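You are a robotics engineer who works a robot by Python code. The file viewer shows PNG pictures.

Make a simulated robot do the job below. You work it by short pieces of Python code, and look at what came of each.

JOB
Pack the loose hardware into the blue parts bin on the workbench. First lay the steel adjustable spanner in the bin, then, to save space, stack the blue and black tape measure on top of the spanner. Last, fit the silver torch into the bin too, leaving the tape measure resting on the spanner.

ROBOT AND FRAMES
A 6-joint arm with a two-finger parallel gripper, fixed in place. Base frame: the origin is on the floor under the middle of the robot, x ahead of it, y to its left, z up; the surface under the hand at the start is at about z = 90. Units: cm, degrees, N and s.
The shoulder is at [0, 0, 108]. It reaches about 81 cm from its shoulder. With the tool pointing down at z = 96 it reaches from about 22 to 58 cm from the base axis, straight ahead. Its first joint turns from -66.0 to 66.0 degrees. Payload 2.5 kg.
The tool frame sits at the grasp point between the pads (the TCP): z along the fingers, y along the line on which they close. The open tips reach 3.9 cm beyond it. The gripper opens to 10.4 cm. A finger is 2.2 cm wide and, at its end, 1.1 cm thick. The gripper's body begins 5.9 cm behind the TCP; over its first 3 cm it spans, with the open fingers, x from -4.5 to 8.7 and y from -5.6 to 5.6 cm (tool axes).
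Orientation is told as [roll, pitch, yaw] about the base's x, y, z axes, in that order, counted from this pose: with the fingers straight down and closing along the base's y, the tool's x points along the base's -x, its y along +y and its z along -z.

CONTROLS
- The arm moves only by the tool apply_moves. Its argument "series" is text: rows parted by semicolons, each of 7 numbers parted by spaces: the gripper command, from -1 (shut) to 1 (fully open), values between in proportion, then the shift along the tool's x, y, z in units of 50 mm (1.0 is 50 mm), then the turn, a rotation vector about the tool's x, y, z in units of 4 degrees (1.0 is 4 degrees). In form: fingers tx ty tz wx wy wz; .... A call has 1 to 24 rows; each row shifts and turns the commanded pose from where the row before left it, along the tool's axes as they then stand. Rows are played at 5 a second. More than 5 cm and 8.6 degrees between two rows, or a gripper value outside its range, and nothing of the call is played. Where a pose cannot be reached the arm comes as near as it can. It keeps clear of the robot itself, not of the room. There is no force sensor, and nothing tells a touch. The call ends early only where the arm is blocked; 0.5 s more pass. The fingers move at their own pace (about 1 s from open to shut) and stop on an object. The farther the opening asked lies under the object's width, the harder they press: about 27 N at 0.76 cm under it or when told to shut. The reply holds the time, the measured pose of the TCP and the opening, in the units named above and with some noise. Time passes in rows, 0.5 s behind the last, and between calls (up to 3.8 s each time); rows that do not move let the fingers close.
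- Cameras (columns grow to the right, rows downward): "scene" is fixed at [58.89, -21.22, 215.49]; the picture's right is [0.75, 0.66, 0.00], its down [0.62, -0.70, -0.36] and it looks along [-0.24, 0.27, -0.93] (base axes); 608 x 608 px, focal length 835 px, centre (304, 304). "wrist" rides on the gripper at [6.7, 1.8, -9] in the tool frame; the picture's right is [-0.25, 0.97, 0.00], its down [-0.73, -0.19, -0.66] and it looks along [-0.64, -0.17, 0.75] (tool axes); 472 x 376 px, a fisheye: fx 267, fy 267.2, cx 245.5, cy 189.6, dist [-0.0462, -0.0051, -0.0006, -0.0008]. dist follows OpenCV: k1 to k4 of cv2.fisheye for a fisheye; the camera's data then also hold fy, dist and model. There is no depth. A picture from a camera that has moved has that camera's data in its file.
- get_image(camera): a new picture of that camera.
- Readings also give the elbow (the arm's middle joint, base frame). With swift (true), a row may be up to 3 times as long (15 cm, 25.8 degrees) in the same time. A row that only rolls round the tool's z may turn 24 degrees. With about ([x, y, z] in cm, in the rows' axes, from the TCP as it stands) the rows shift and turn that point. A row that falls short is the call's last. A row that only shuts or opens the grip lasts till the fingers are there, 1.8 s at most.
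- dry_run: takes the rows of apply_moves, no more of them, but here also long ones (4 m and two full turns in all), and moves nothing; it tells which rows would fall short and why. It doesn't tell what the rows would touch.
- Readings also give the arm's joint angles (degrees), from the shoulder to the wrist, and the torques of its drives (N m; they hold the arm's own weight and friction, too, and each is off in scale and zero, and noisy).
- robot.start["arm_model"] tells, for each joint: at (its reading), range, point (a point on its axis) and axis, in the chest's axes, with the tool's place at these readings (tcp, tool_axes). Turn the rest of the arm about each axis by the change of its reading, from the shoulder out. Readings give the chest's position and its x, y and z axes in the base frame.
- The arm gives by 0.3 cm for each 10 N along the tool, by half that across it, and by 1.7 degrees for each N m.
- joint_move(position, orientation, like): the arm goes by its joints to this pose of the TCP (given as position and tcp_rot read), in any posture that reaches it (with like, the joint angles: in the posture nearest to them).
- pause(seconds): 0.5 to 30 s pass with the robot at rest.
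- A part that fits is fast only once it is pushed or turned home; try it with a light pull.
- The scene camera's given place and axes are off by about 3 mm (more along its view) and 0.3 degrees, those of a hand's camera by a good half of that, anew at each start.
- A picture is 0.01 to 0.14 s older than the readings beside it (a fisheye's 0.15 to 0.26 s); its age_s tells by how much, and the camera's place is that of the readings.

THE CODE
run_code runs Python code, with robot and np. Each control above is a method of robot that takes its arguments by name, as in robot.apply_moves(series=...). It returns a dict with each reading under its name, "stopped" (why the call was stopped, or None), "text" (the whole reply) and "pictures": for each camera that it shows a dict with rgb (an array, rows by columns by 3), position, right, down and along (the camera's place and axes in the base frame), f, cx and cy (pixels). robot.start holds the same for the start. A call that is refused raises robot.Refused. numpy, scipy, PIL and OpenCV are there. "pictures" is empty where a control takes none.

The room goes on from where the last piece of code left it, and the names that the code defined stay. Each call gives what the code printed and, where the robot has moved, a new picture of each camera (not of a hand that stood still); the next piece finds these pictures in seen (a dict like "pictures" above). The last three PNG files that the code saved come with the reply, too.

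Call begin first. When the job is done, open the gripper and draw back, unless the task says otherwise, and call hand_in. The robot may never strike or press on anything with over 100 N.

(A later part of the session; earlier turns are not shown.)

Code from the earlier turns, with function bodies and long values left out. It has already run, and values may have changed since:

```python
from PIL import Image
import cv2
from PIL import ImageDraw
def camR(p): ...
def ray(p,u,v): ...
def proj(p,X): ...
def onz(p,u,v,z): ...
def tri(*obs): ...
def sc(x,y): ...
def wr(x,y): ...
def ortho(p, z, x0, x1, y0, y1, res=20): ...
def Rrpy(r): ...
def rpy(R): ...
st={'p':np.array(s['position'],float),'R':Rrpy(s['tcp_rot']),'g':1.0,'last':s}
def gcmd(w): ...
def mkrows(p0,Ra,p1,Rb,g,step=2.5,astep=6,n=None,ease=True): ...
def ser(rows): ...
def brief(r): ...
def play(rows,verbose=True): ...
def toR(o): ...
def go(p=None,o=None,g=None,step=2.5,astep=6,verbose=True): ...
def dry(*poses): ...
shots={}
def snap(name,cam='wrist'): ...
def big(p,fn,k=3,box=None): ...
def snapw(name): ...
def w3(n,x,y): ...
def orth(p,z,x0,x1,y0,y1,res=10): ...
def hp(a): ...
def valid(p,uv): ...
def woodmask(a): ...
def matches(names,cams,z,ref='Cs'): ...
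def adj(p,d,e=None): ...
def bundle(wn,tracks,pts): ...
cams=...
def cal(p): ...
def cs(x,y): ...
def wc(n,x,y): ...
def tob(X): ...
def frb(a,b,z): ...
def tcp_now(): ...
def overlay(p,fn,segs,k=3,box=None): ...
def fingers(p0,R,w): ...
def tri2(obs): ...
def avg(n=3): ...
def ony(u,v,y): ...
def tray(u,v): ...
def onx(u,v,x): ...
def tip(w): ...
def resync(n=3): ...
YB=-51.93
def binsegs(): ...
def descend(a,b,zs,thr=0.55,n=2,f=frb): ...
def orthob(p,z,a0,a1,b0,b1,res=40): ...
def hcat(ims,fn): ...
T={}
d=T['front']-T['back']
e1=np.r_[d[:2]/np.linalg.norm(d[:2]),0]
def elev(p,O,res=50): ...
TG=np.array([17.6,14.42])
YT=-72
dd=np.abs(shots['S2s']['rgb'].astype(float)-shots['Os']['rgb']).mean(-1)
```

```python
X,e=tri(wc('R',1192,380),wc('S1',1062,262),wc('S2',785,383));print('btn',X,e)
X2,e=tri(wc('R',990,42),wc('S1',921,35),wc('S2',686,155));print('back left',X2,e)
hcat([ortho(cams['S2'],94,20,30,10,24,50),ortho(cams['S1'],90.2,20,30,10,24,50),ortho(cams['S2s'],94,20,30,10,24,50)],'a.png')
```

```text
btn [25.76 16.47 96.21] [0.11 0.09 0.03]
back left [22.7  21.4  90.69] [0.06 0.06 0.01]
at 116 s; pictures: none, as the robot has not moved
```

View /workdir/runs/start0/a.png

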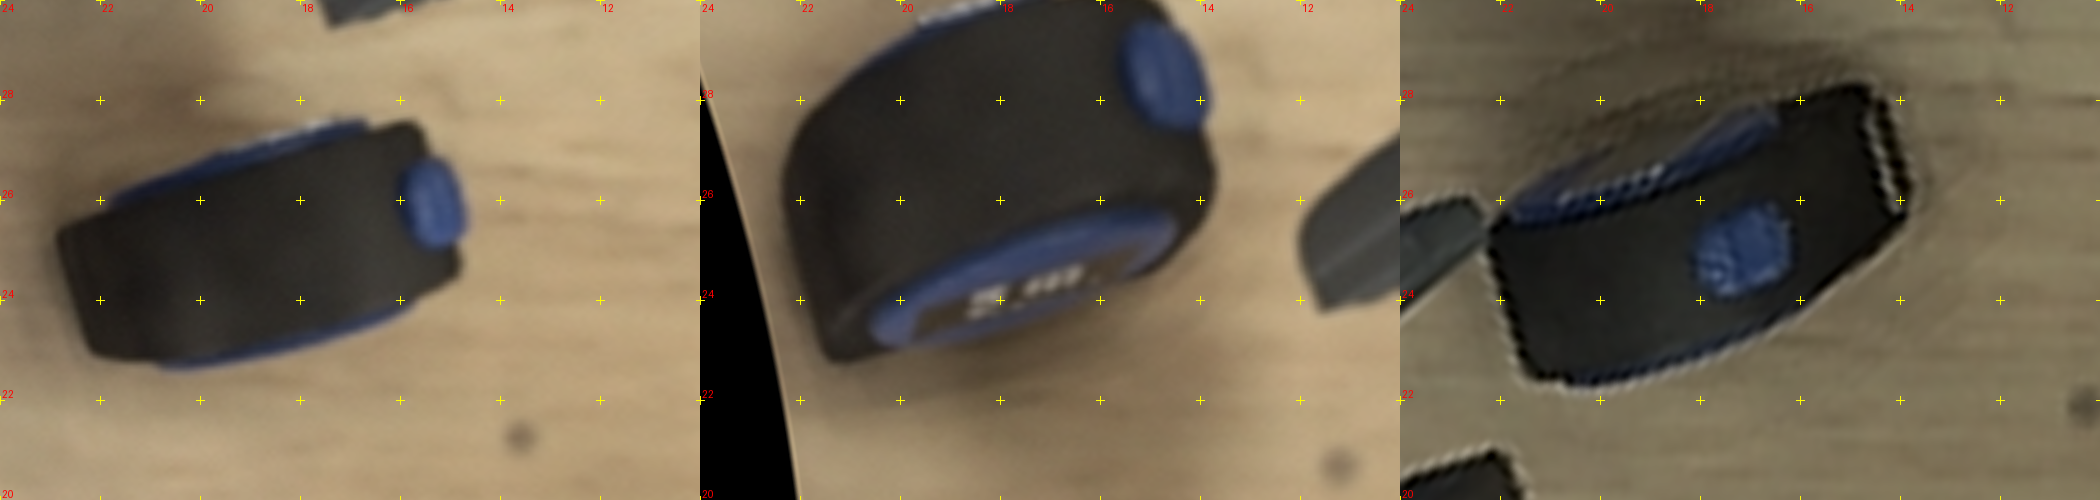

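```python
TG=np.array([25.0,18.58]);YT=-72.3
go([*TG,101.5],[0,0,YT],g=gcmd(6.5),step=1.0);snapw('T1')
P0,Rn=tcp_now();Rt=Rrpy([0,0,YT])
def box(c,R,hx,hy,z): return [np.array([c[0],c[1],z])+R@np.array([a,b,0]) for a,b in[(-hx,-hy),(hx,-hy),(hx,hy),(-hx,hy),(-hx,-hy)]]
overlay(cal(shots['T1']),'a.png',[(box(TG,Rt,1.1,1.75,95),'cyan')])
```

```text
t 117.1 pos [25.03, 18.86, 101.35] rot [0.1, 0.1, -72.2] w 6.47 stop None 
   q [-36.8, 13.5, 0.0, 122.0, -13.6, 51.8, 95.2] tau [0.0, -7.03, -0.15, -3.52, 0.02, -0.07, 0.0]
   err [ 0.03  0.28 -0.15] [ 0.13 -0.06  0.1 ]
at 118 s; pictures: scene, wrist, a.png
```

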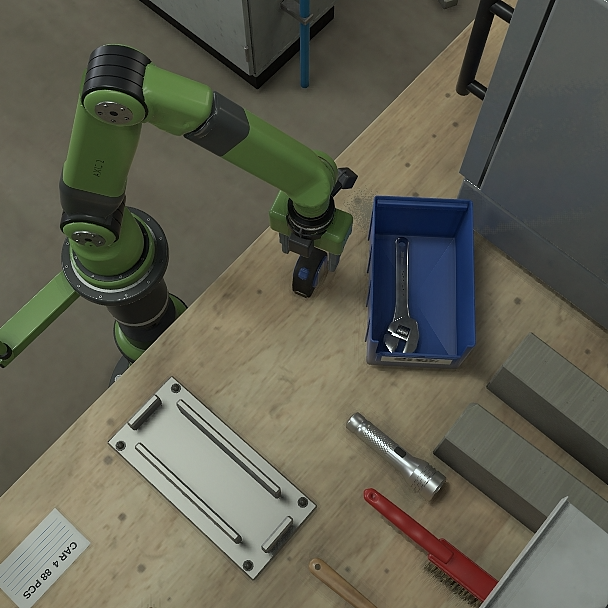

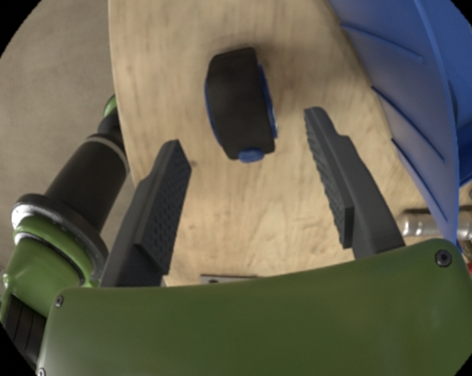

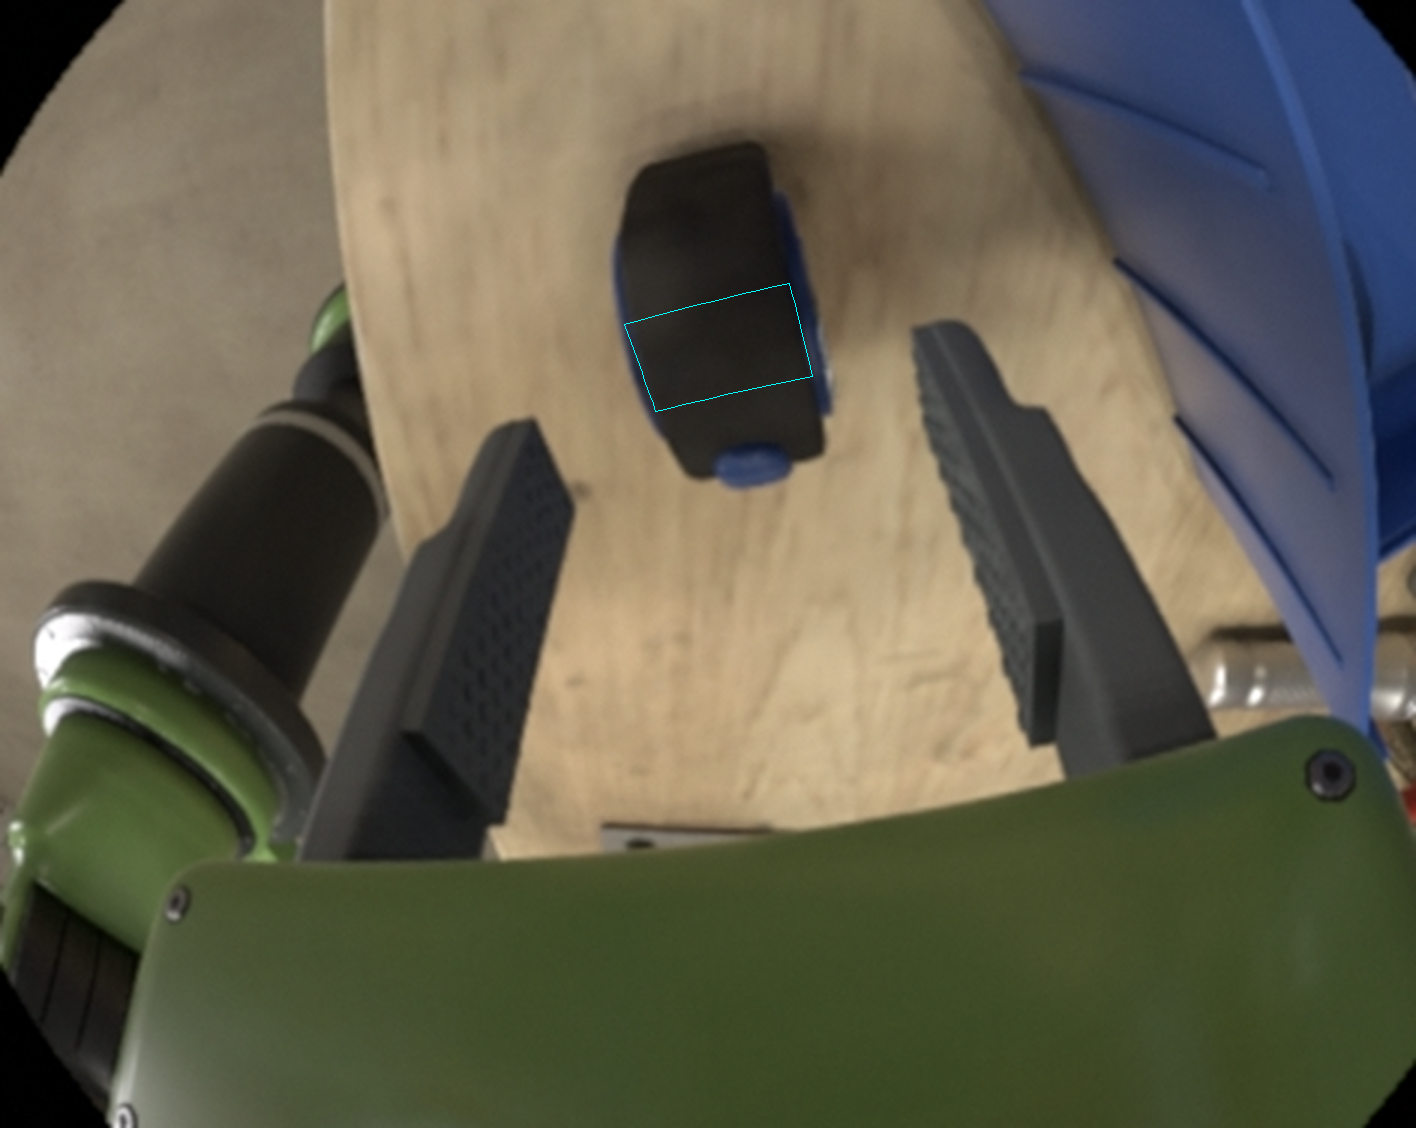

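```python
TG=np.array([25.02,18.55])
go([*TG,95.4],step=0.8);snapw('T2');big(shots['T2'],'a.png')
go(g=gcmd(4.8));print(avg(2));snap('T3');big(shots['T3'],'b.png')
```

```text
t 119.7 pos [25.1, 18.66, 95.47] rot [0.1, 0.0, -72.1] w 6.47 stop None 
   q [-36.5, 21.4, 0.0, 126.6, -9.5, 37.0, 99.1] tau [0.25, -7.48, 0.06, -2.64, 0.11, -0.12, 0.04]
   err [0.08 0.11 0.07] [ 0.03 -0.1   0.2 ]
t 121.0 pos [25.11, 18.67, 95.51] rot [0.1, 0.1, -72.1] w 4.78 stop None 
   q [-36.5, 21.3, 0.0, 126.6, -9.5, 37.0, 99.1] tau [0.22, -7.44, 0.13, -3.3, 0.0, -0.04, 0.0]
   err [0.09 0.12 0.11] [ 0.13 -0.06  0.2 ]
(array([25.11, 18.67, 95.51]), array([ 0.11, -7.34,  0.07, -2.96,  0.04, -0.02, -0.01]))
at 122 s; pictures: scene, wrist, a.png, b.png
```

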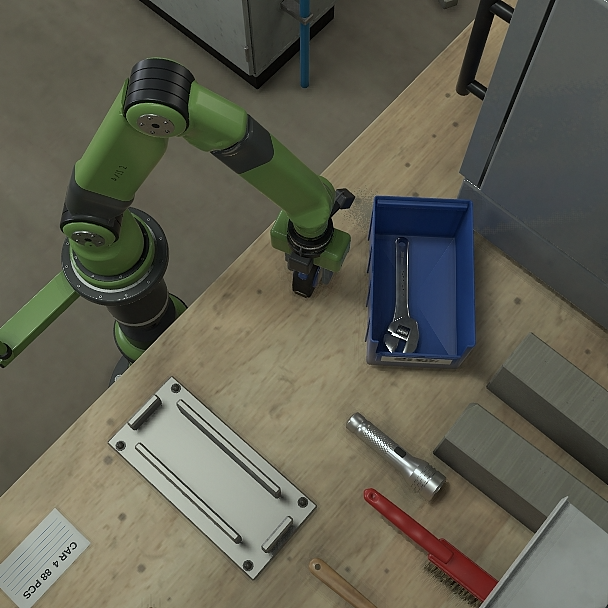

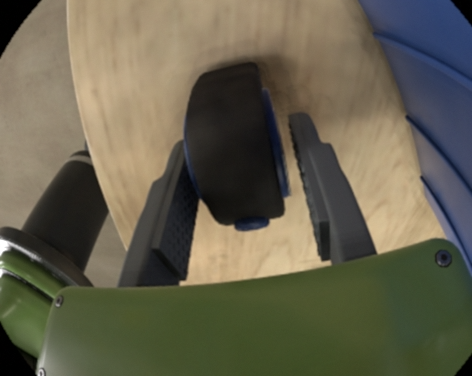

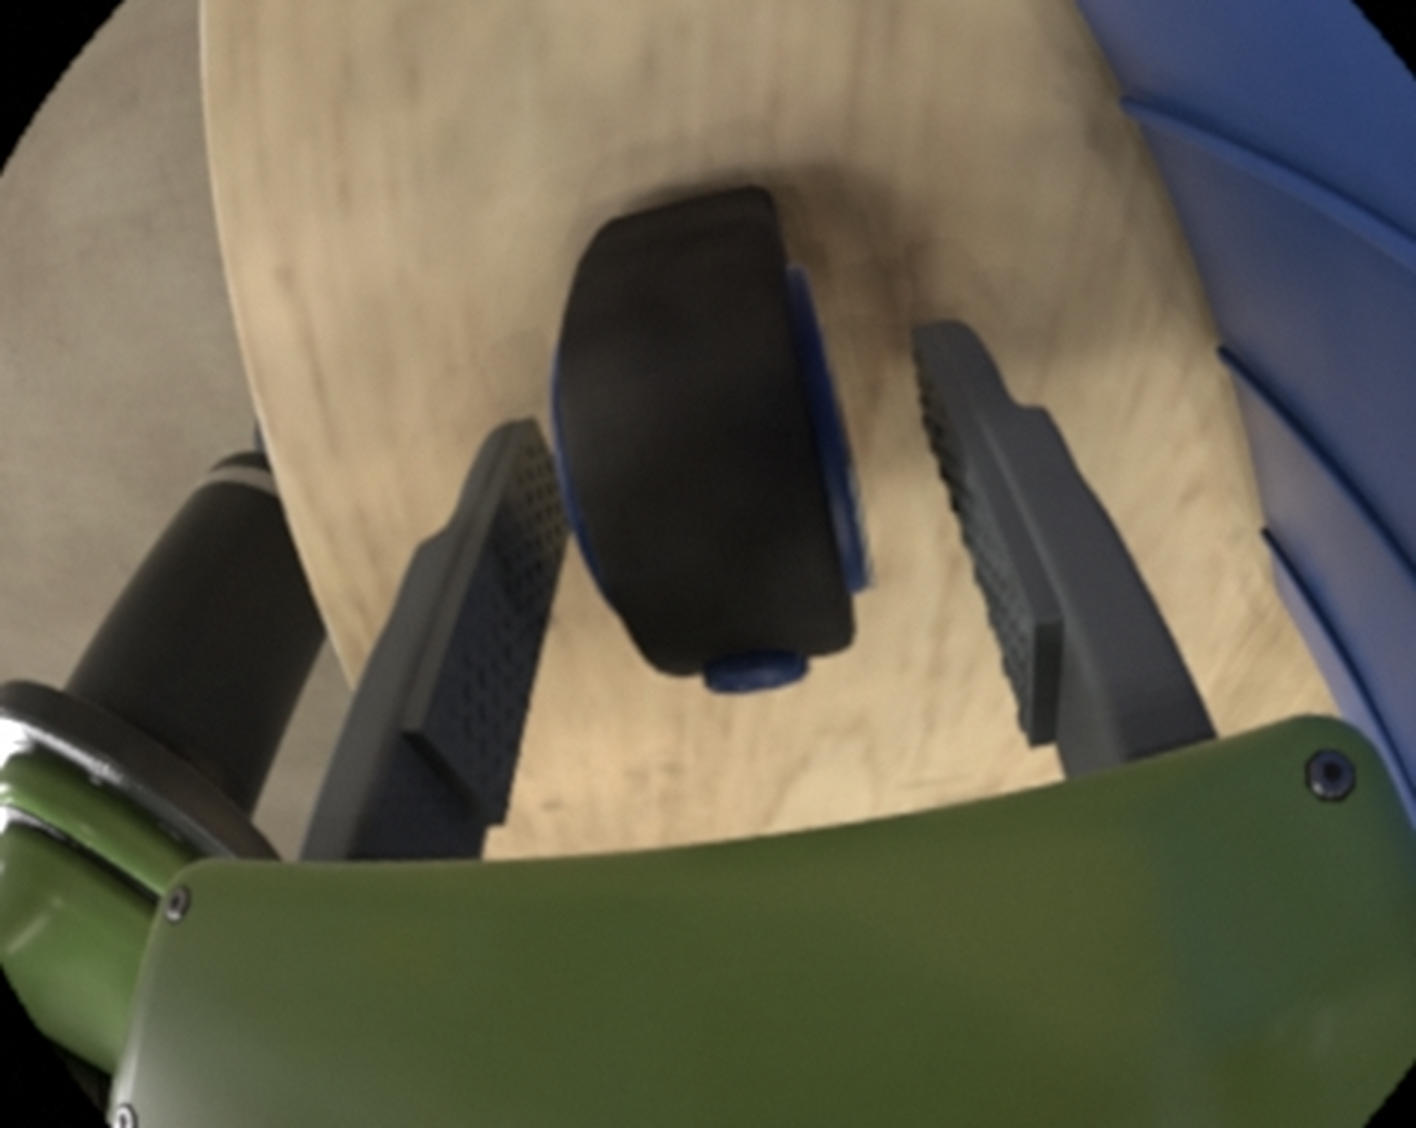

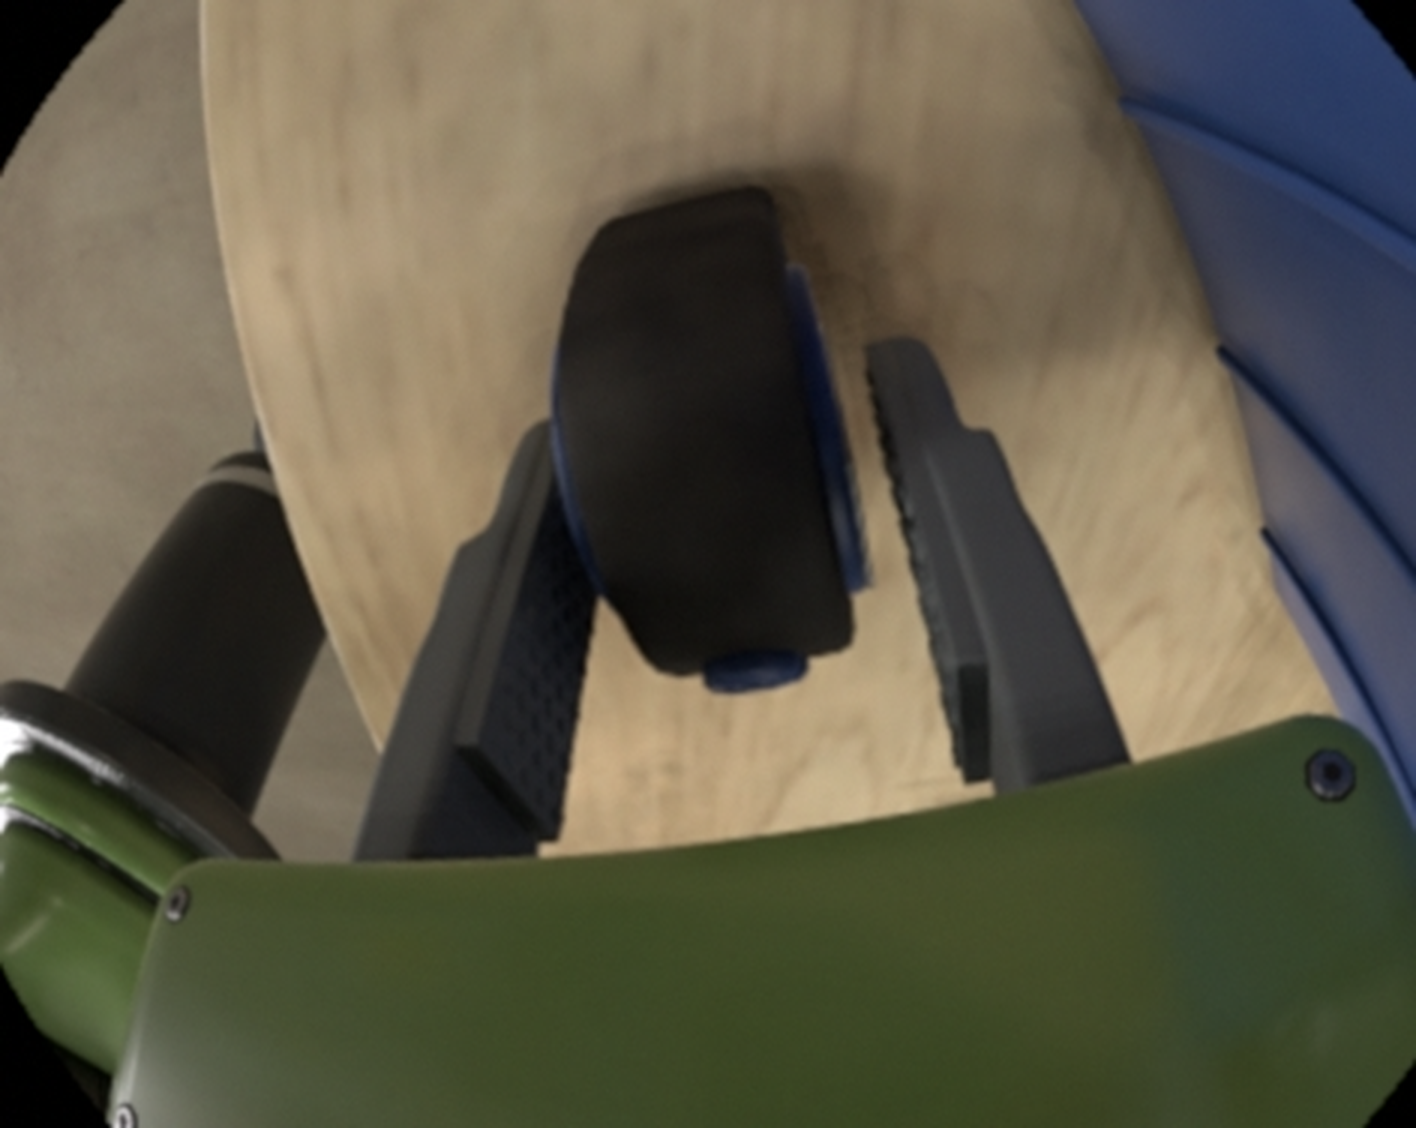

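```python
go(g=gcmd(4.1));go(g=gcmd(3.5));go(g=gcmd(2.6));pp,t=avg(2);print(pp,t,st['last']['grip_width']);snap('T4');TPICK=pp.copy()
go([*TG,99],step=0.6);print(avg(2),st['last']['grip_width']);snap('T5');big(shots['T4'],'a.png');big(shots['T5'],'b.png')
```

```text
t 122.6 pos [25.11, 18.67, 95.51] rot [0.1, 0.1, -72.1] w 4.07 stop None 
   q [-36.5, 21.3, 0.0, 126.6, -9.5, 37.0, 99.1] tau [0.27, -7.27, 0.15, -3.05, 0.03, -0.04, 0.0]
   err [0.09 0.12 0.11] [ 0.13 -0.06  0.2 ]
t 123.0 pos [25.1, 18.66, 95.51] rot [0.1, 0.1, -72.1] w 3.47 stop None 
   q [-36.5, 21.3, 0.0, 126.6, -9.5, 37.0, 99.1] tau [0.29, -7.44, 0.15, -3.09, 0.07, -0.04, -0.05]
   err [0.08 0.11 0.11] [ 0.13 -0.06  0.2 ]
t 123.7 pos [25.1, 18.66, 95.51] rot [0.2, 0.1, -72.1] w 3.24 stop None 
   q [-36.5, 21.3, 0.0, 126.7, -9.5, 36.9, 99.2] tau [0.17, -7.8, -0.01, -3.04, 0.02, -0.15, 0.03]
   err [0.08 0.11 0.11] [ 0.16 -0.16  0.2 ]
[25.1  18.66 95.5 ] [ 0.23 -7.38  0.06 -3.24  0.03 -0.03 -0.03] 3.24
t 126.6 pos [25.1, 18.77, 99.06] rot [0.1, 0.1, -72.1] w 3.24 stop None 
   q [-36.7, 16.3, 0.0, 124.1, -11.9, 45.9, 96.9] tau [0.26, -8.04, 0.15, -4.28, -0.07, 0.06, -0.07]
   err [0.08 0.22 0.06] [ 0.13 -0.06  0.2 ]
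(array([25.11, 18.77, 99.07]), array([ 0.28, -7.8 ,  0.06, -4.02,  0.04, -0.06, -0.01])) 3.24
at 128 s; pictures: scene, wrist, a.png, b.png
```

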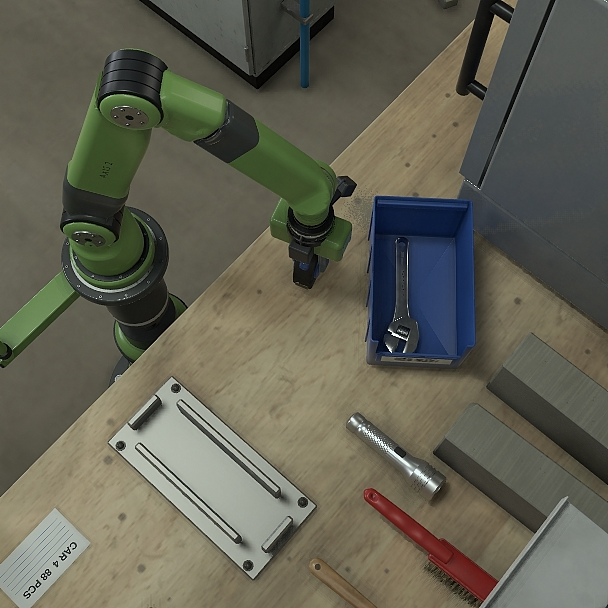

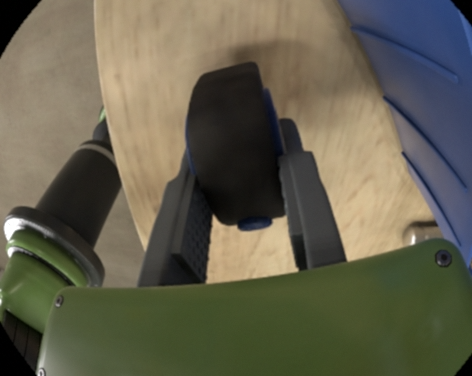

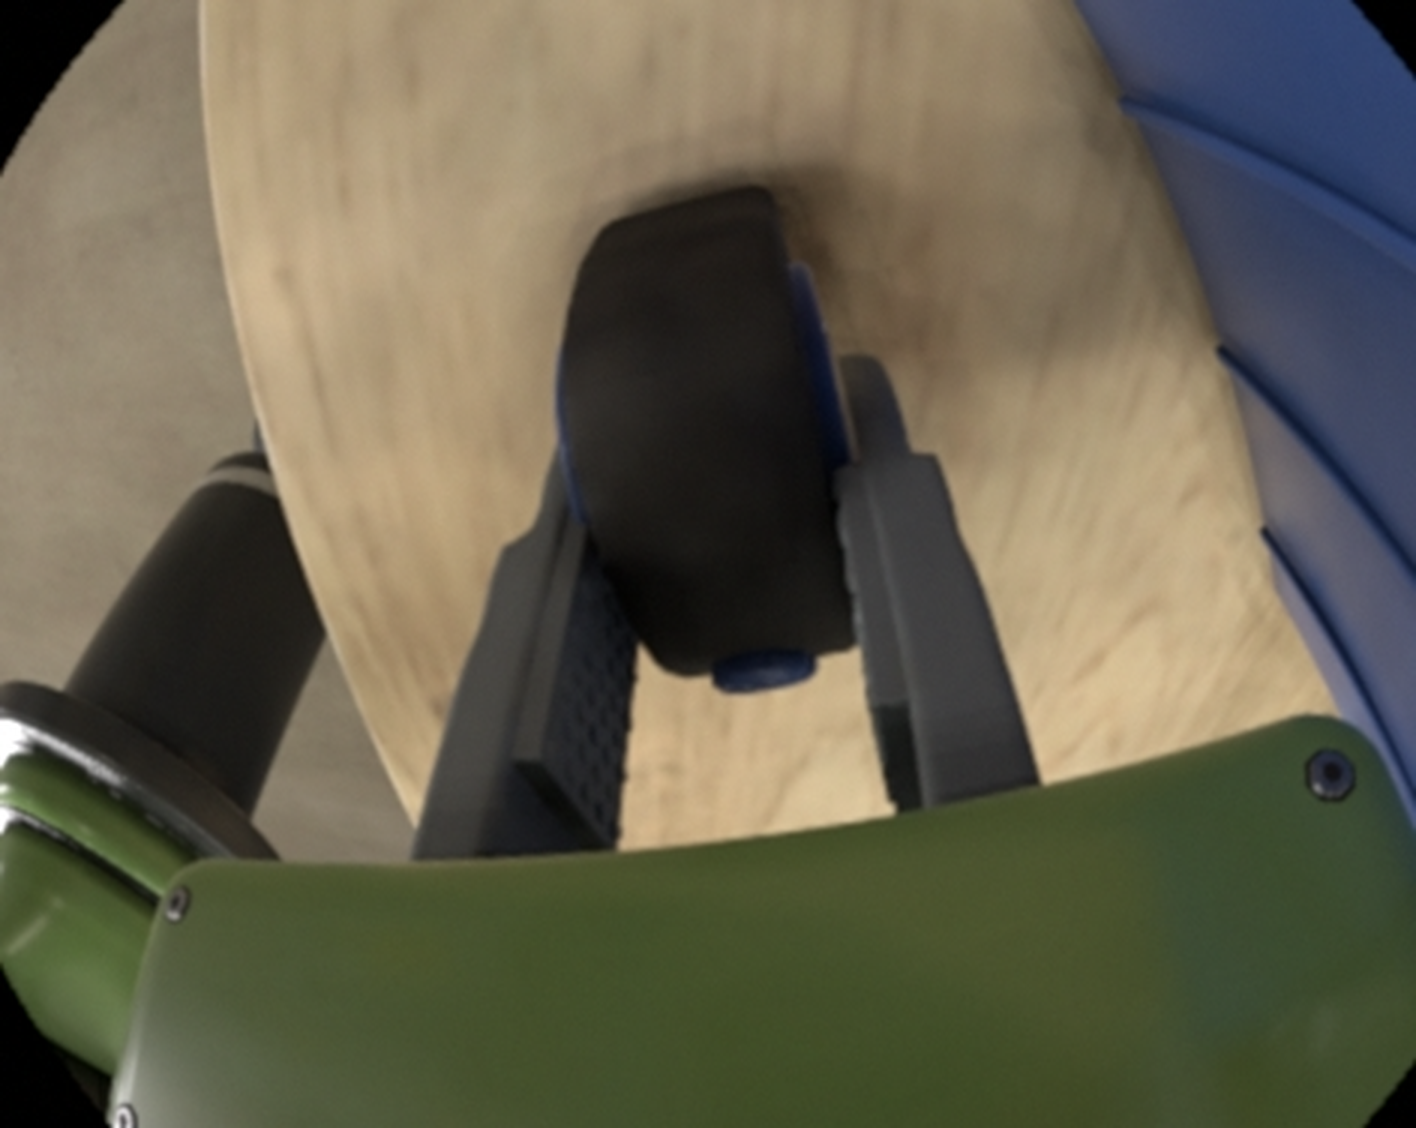

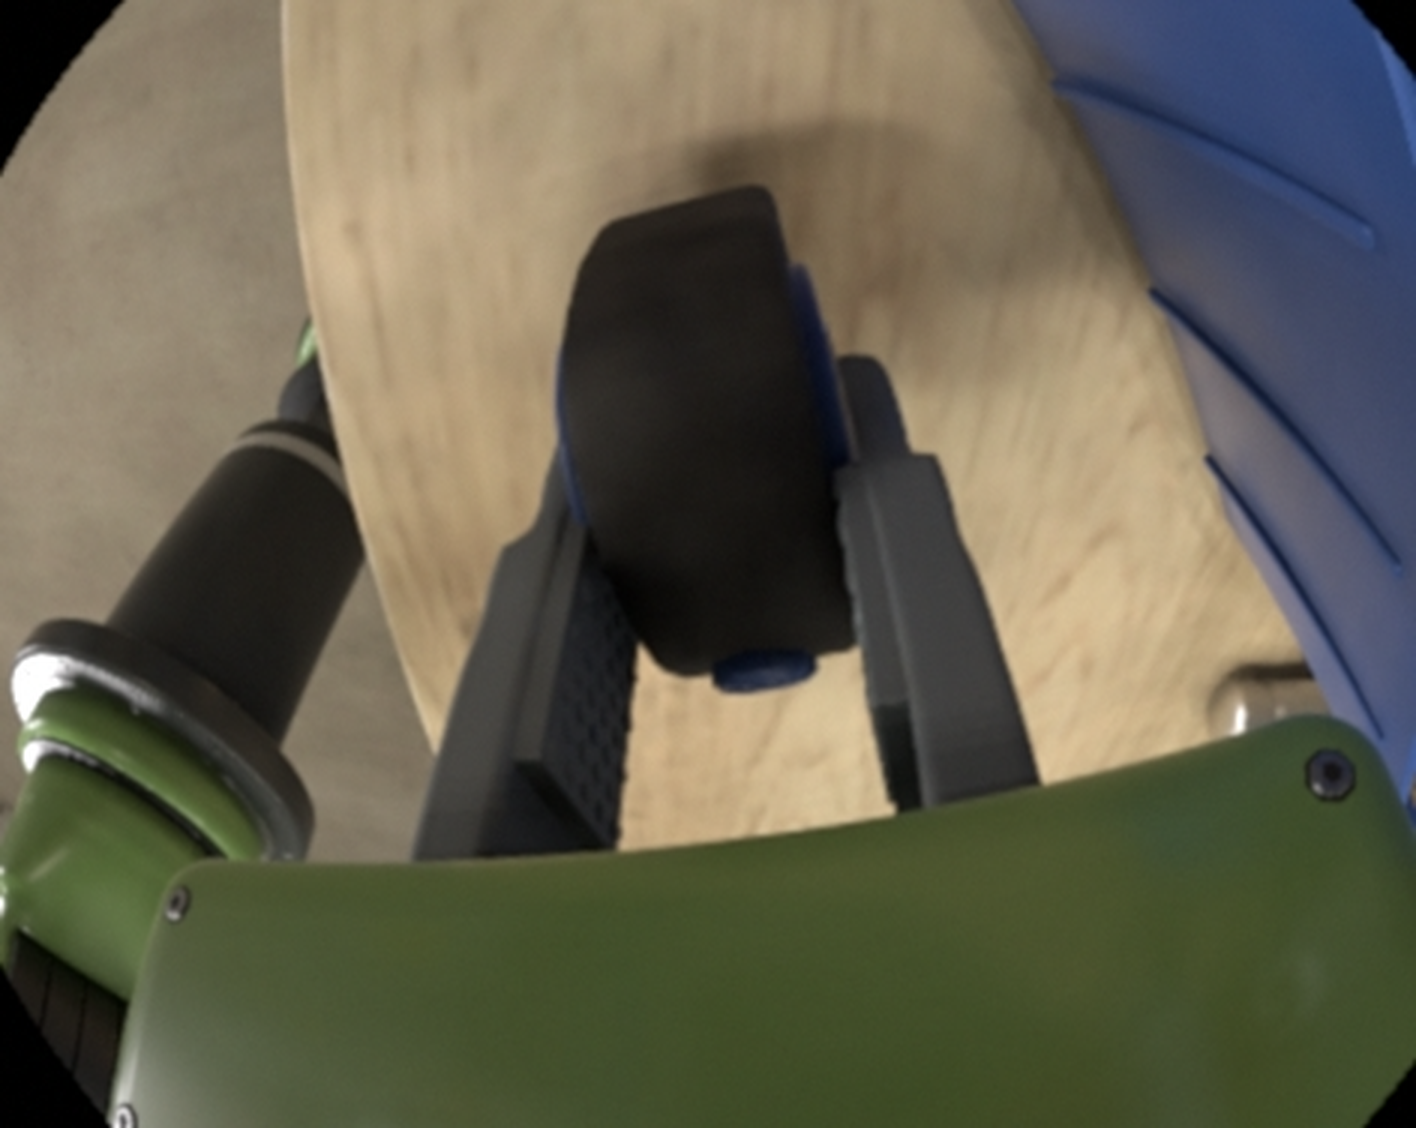

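```python
go([*TG,111],step=1.5)
go(frb(4,-1.7,111),[0,0,YB],step=1.6,astep=4)
go(frb(5.8,-1.72,104),step=1.2);print(tob(avg(2)[0]))
snap('U1');snap('U1s','scene')
hb=[frb(6+a,-1.65+b,92) for a,b in[(-3.35,-1.5),(3.35,-1.5),(3.35,1.5),(-3.35,1.5),(-3.35,-1.5)]]
overlay(cal(shots['U1']),'a.png',[(hb,'cyan')]+binsegs());overlay(cal(shots['U1s']),'b.png',[(hb,'cyan')]+binsegs(),6,(330,180,510,380))
```

```text
t 129.7 pos [24.93, 18.4, 111.1] rot [0.2, 0.1, -72.1] w 3.24 stop None 
   q [-36.5, 4.4, 0.0, 110.4, -21.6, 76.7, 87.1] tau [0.0, -6.22, 0.06, -5.19, 0.06, -0.11, -0.02]
   err [-0.09 -0.15  0.1 ] [ 0.16 -0.16  0.2 ]
t 132.4 pos [41.41, 22.59, 110.95] rot [0.1, 0.1, -52.2] w 3.24 stop None 
   q [-28.6, 32.5, 0.0, 68.6, -28.3, 94.4, 52.4] tau [0.5, -12.52, 0.19, -5.05, 0.12, -0.13, -0.04]
   err [ 0.27  0.09 -0.05] [ 0.14 -0.02 -0.27]
t 134.4 pos [42.35, 21.19, 103.89] rot [0.1, 0.1, -52.2] w 3.24 stop None 
   q [-26.5, 35.8, 0.0, 77.9, -22.0, 78.3, 56.6] tau [-0.07, -12.67, 0.04, -4.94, 0.07, -0.04, 0.02]
   err [ 0.12  0.12 -0.11] [ 0.14 -0.02 -0.27]
[  5.76  -1.55 103.91]
at 135 s; pictures: scene, wrist, a.png, b.png
```

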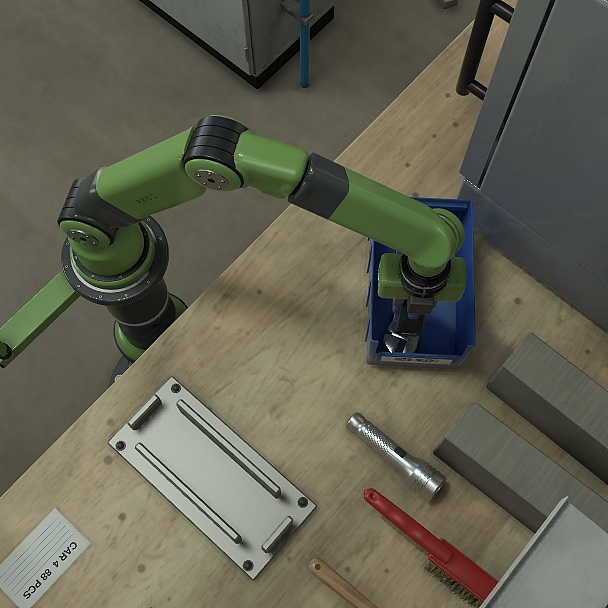

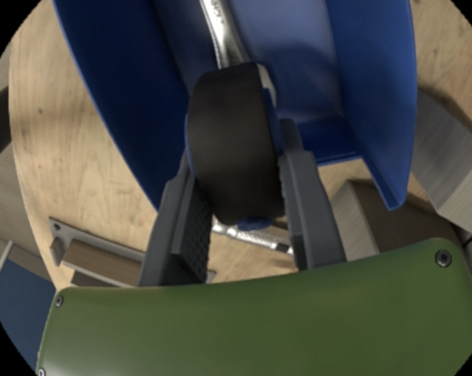

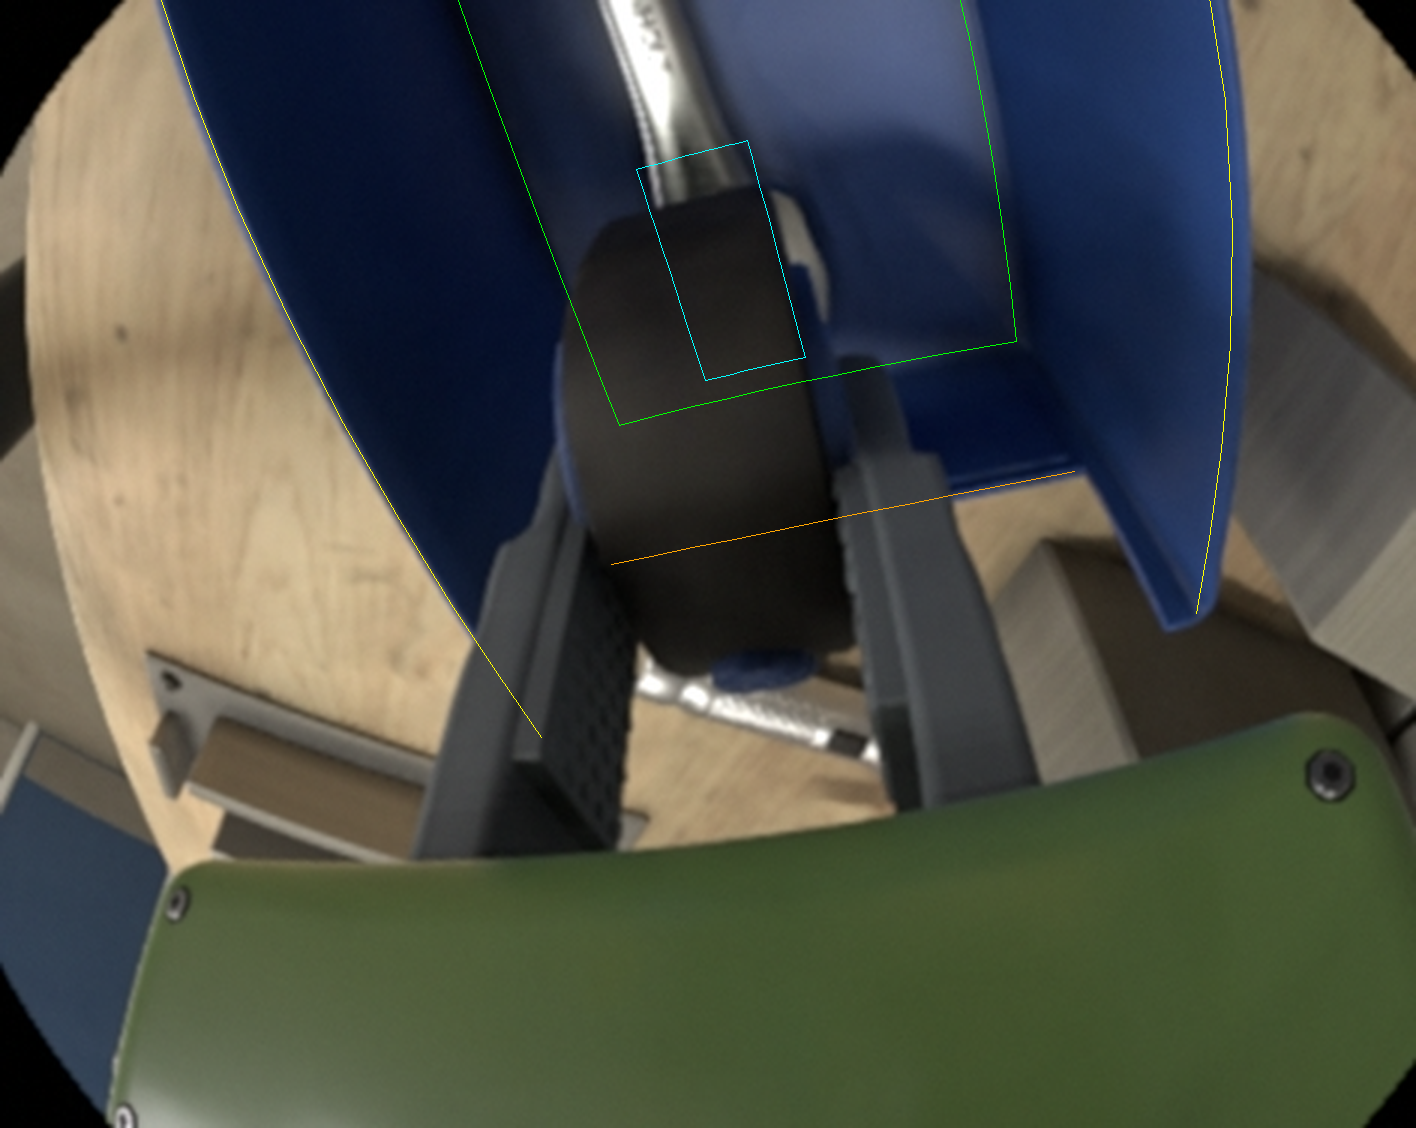

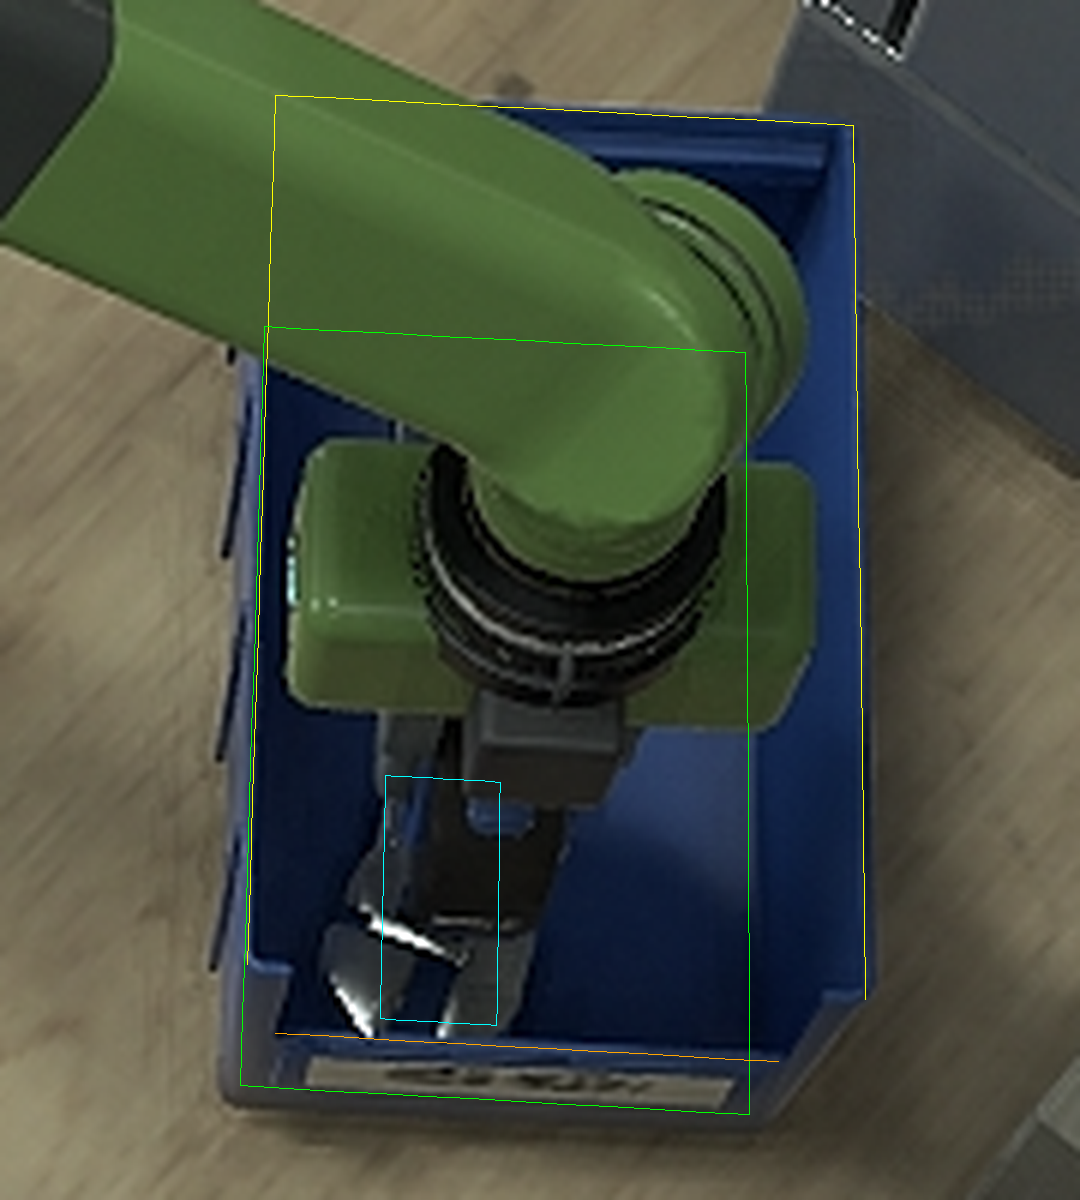

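```python
go(frb(5.8,-1.8,99),step=0.8)
zt=descend(5.8,-1.8,[98.4,98.0,97.8,97.65,97.5,97.35,97.2,97.05,96.9],thr=0.45,n=3)
snap('U2');snap('U2s','scene');big(shots['U2'],'a.png');big(shots['U2s'],'b.png',6,(330,180,510,380))
```

```text
t 137.4 pos [42.26, 21.22, 98.89] rot [0.1, 0.1, -52.2] w 3.24 stop None 
   q [-26.6, 39.2, 0.0, 83.0, -18.5, 67.8, 60.2] tau [0.16, -13.04, -0.17, -4.85, 0.15, -0.06, -0.02]
   err [ 0.09  0.2  -0.11] [ 0.14 -0.02 -0.27]
98.4 [ 5.82 -1.62 98.35] [  0.09 -13.26   0.05  -4.8    0.05  -0.02  -0.01] 3.24
98.0 [ 5.8  -1.64 97.99] [  0.09 -13.14  -0.    -4.86   0.07  -0.01  -0.01] 3.24
97.8 [ 5.55 -1.75 97.74] [  0.11 -13.08   0.17  -4.95   0.06  -0.01  -0.01] 3.24
97.65 [ 5.75 -1.53 97.61] [  0.21 -13.17   0.09  -4.79   0.04  -0.02  -0.01] 3.24
97.5 [ 5.77 -1.68 97.55] [  0.02 -13.04   0.04  -4.83   0.05  -0.01   0.  ] 3.24
97.35 [ 5.74 -1.84 97.32] [  0.16 -12.63   0.05  -4.59   0.07   0.02  -0.01] 3.24
touch
at 151 s; pictures: scene, wrist, a.png, b.png
```

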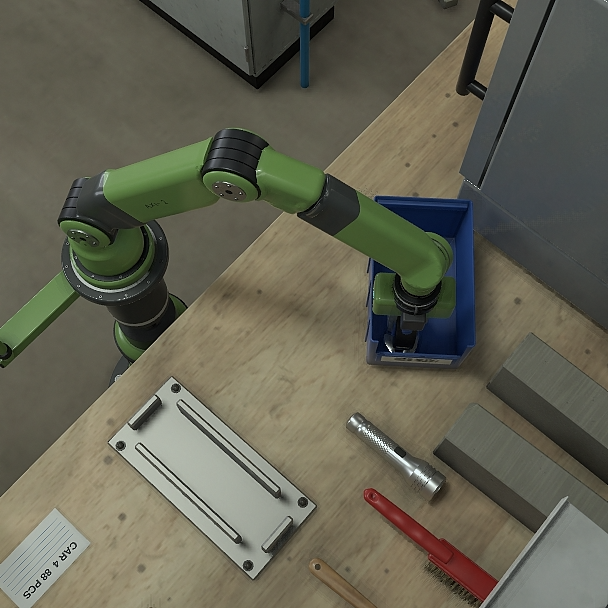

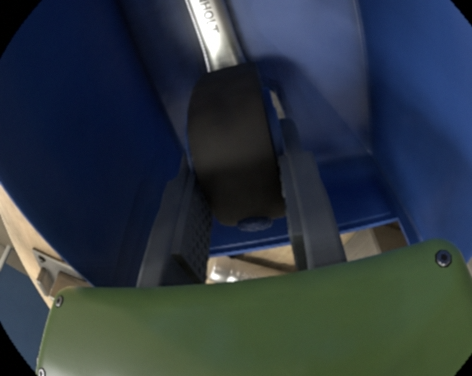

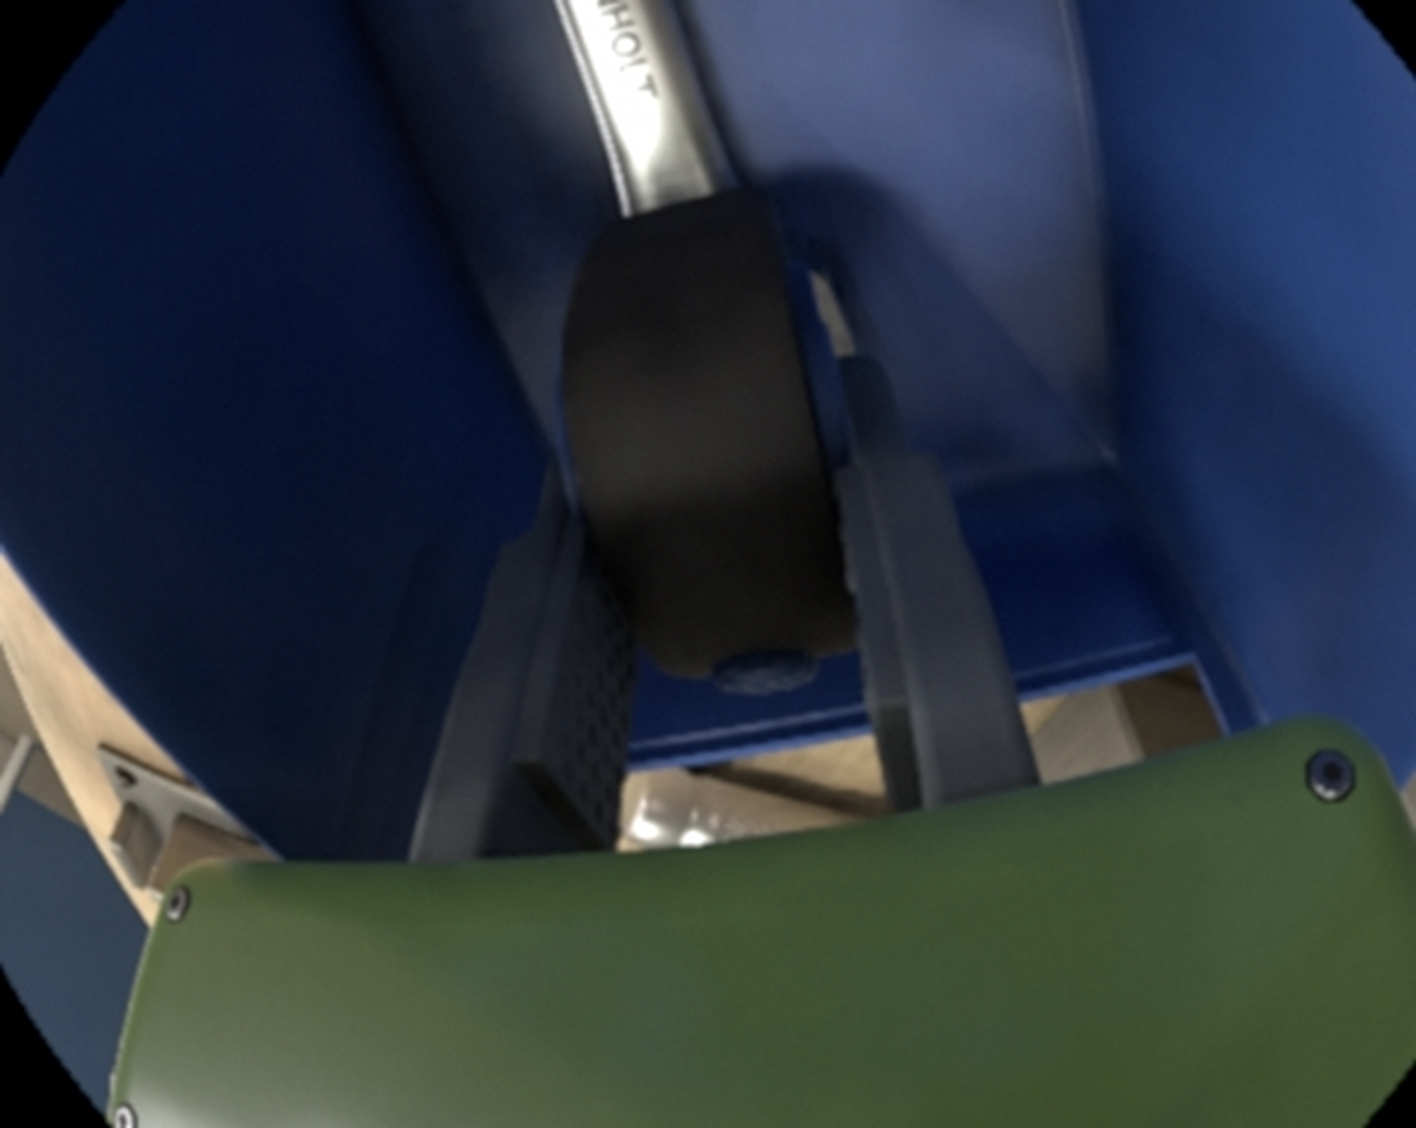

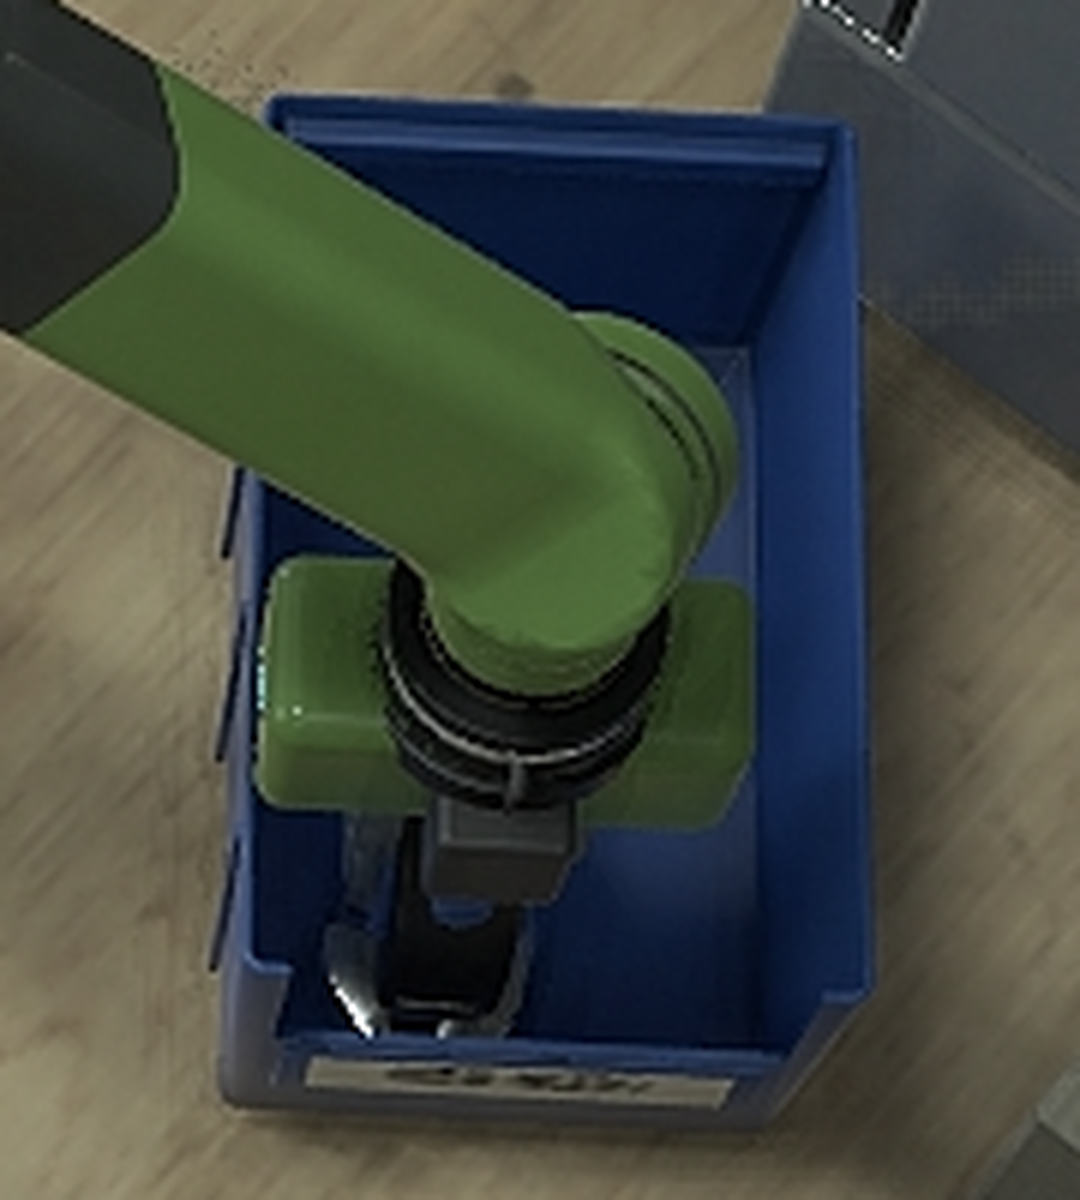

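```python
go(frb(5.8,-1.8,97.3),step=0.3);print(avg(2))
go(g=gcmd(3.15));print(avg(1))
go(g=gcmd(3.6));print(avg(2));snap('V1')
go(g=gcmd(4.4));print(avg(4));snap('V2');snap('V2s','scene')
big(shots['V1'],'a.png');big(shots['V2'],'b.png');big(shots['V2s'],'c.png',6,(330,180,510,380))
```

```text
t 151.6 pos [42.1, 21.05, 97.3] rot [0.1, 0.0, -52.2] w 3.24 stop None 
   q [-26.5, 40.3, 0.0, 84.6, -17.4, 64.4, 61.2] tau [0.04, -11.96, -0.03, -4.75, 0.15, -0.09, 0.05]
   err [-0.07  0.03  0.  ] [ 0.06 -0.08 -0.27]
(array([42.11, 21.05, 97.27]), array([  0.03, -12.66,   0.03,  -4.55,   0.08,   0.02,  -0.01]))
t 153.5 pos [42.13, 21.09, 97.25] rot [0.2, 0.0, -51.6] w 3.24 stop None 
   q [-26.6, 40.4, 0.0, 84.7, -17.4, 64.1, 60.8] tau [-0.05, -11.98, 0.18, -4.04, 0.09, 0.05, -0.05]
   err [-0.04  0.07 -0.05] [ 0.12 -0.16  0.33]
(array([42.13, 21.09, 97.25]), array([  0.16, -11.63,   0.03,  -3.85,   0.03,   0.03,  -0.01]))
t 154.7 pos [42.12, 21.08, 97.25] rot [0.3, 0.0, -51.6] w 3.61 stop None 
   q [-26.5, 40.3, 0.0, 84.8, -17.3, 64.0, 60.9] tau [0.12, -11.58, 0.07, -4.39, 0.02, 0.05, -0.01]
   err [-0.05  0.06 -0.05] [ 0.19 -0.24  0.33]
(array([42.13, 21.09, 97.25]), array([  0.2 , -11.87,   0.08,  -4.17,   0.04,  -0.02,  -0.01]))
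t 156.3 pos [42.13, 21.09, 97.26] rot [0.3, 0.0, -51.6] w 4.41 stop None 
   q [-26.5, 40.4, 0.0, 84.7, -17.3, 64.0, 60.9] tau [0.06, -11.58, 0.16, -4.29, 0.03, 0.0, -0.01]
   err [-0.04  0.07 -0.04] [ 0.19 -0.24  0.33]
(array([42.13, 21.09, 97.25]), array([  0.08, -11.7 ,   0.21,  -4.26,   0.03,  -0.02,   0.  ]))
at 158 s; pictures: scene, wrist, a.png, b.png, c.png
```

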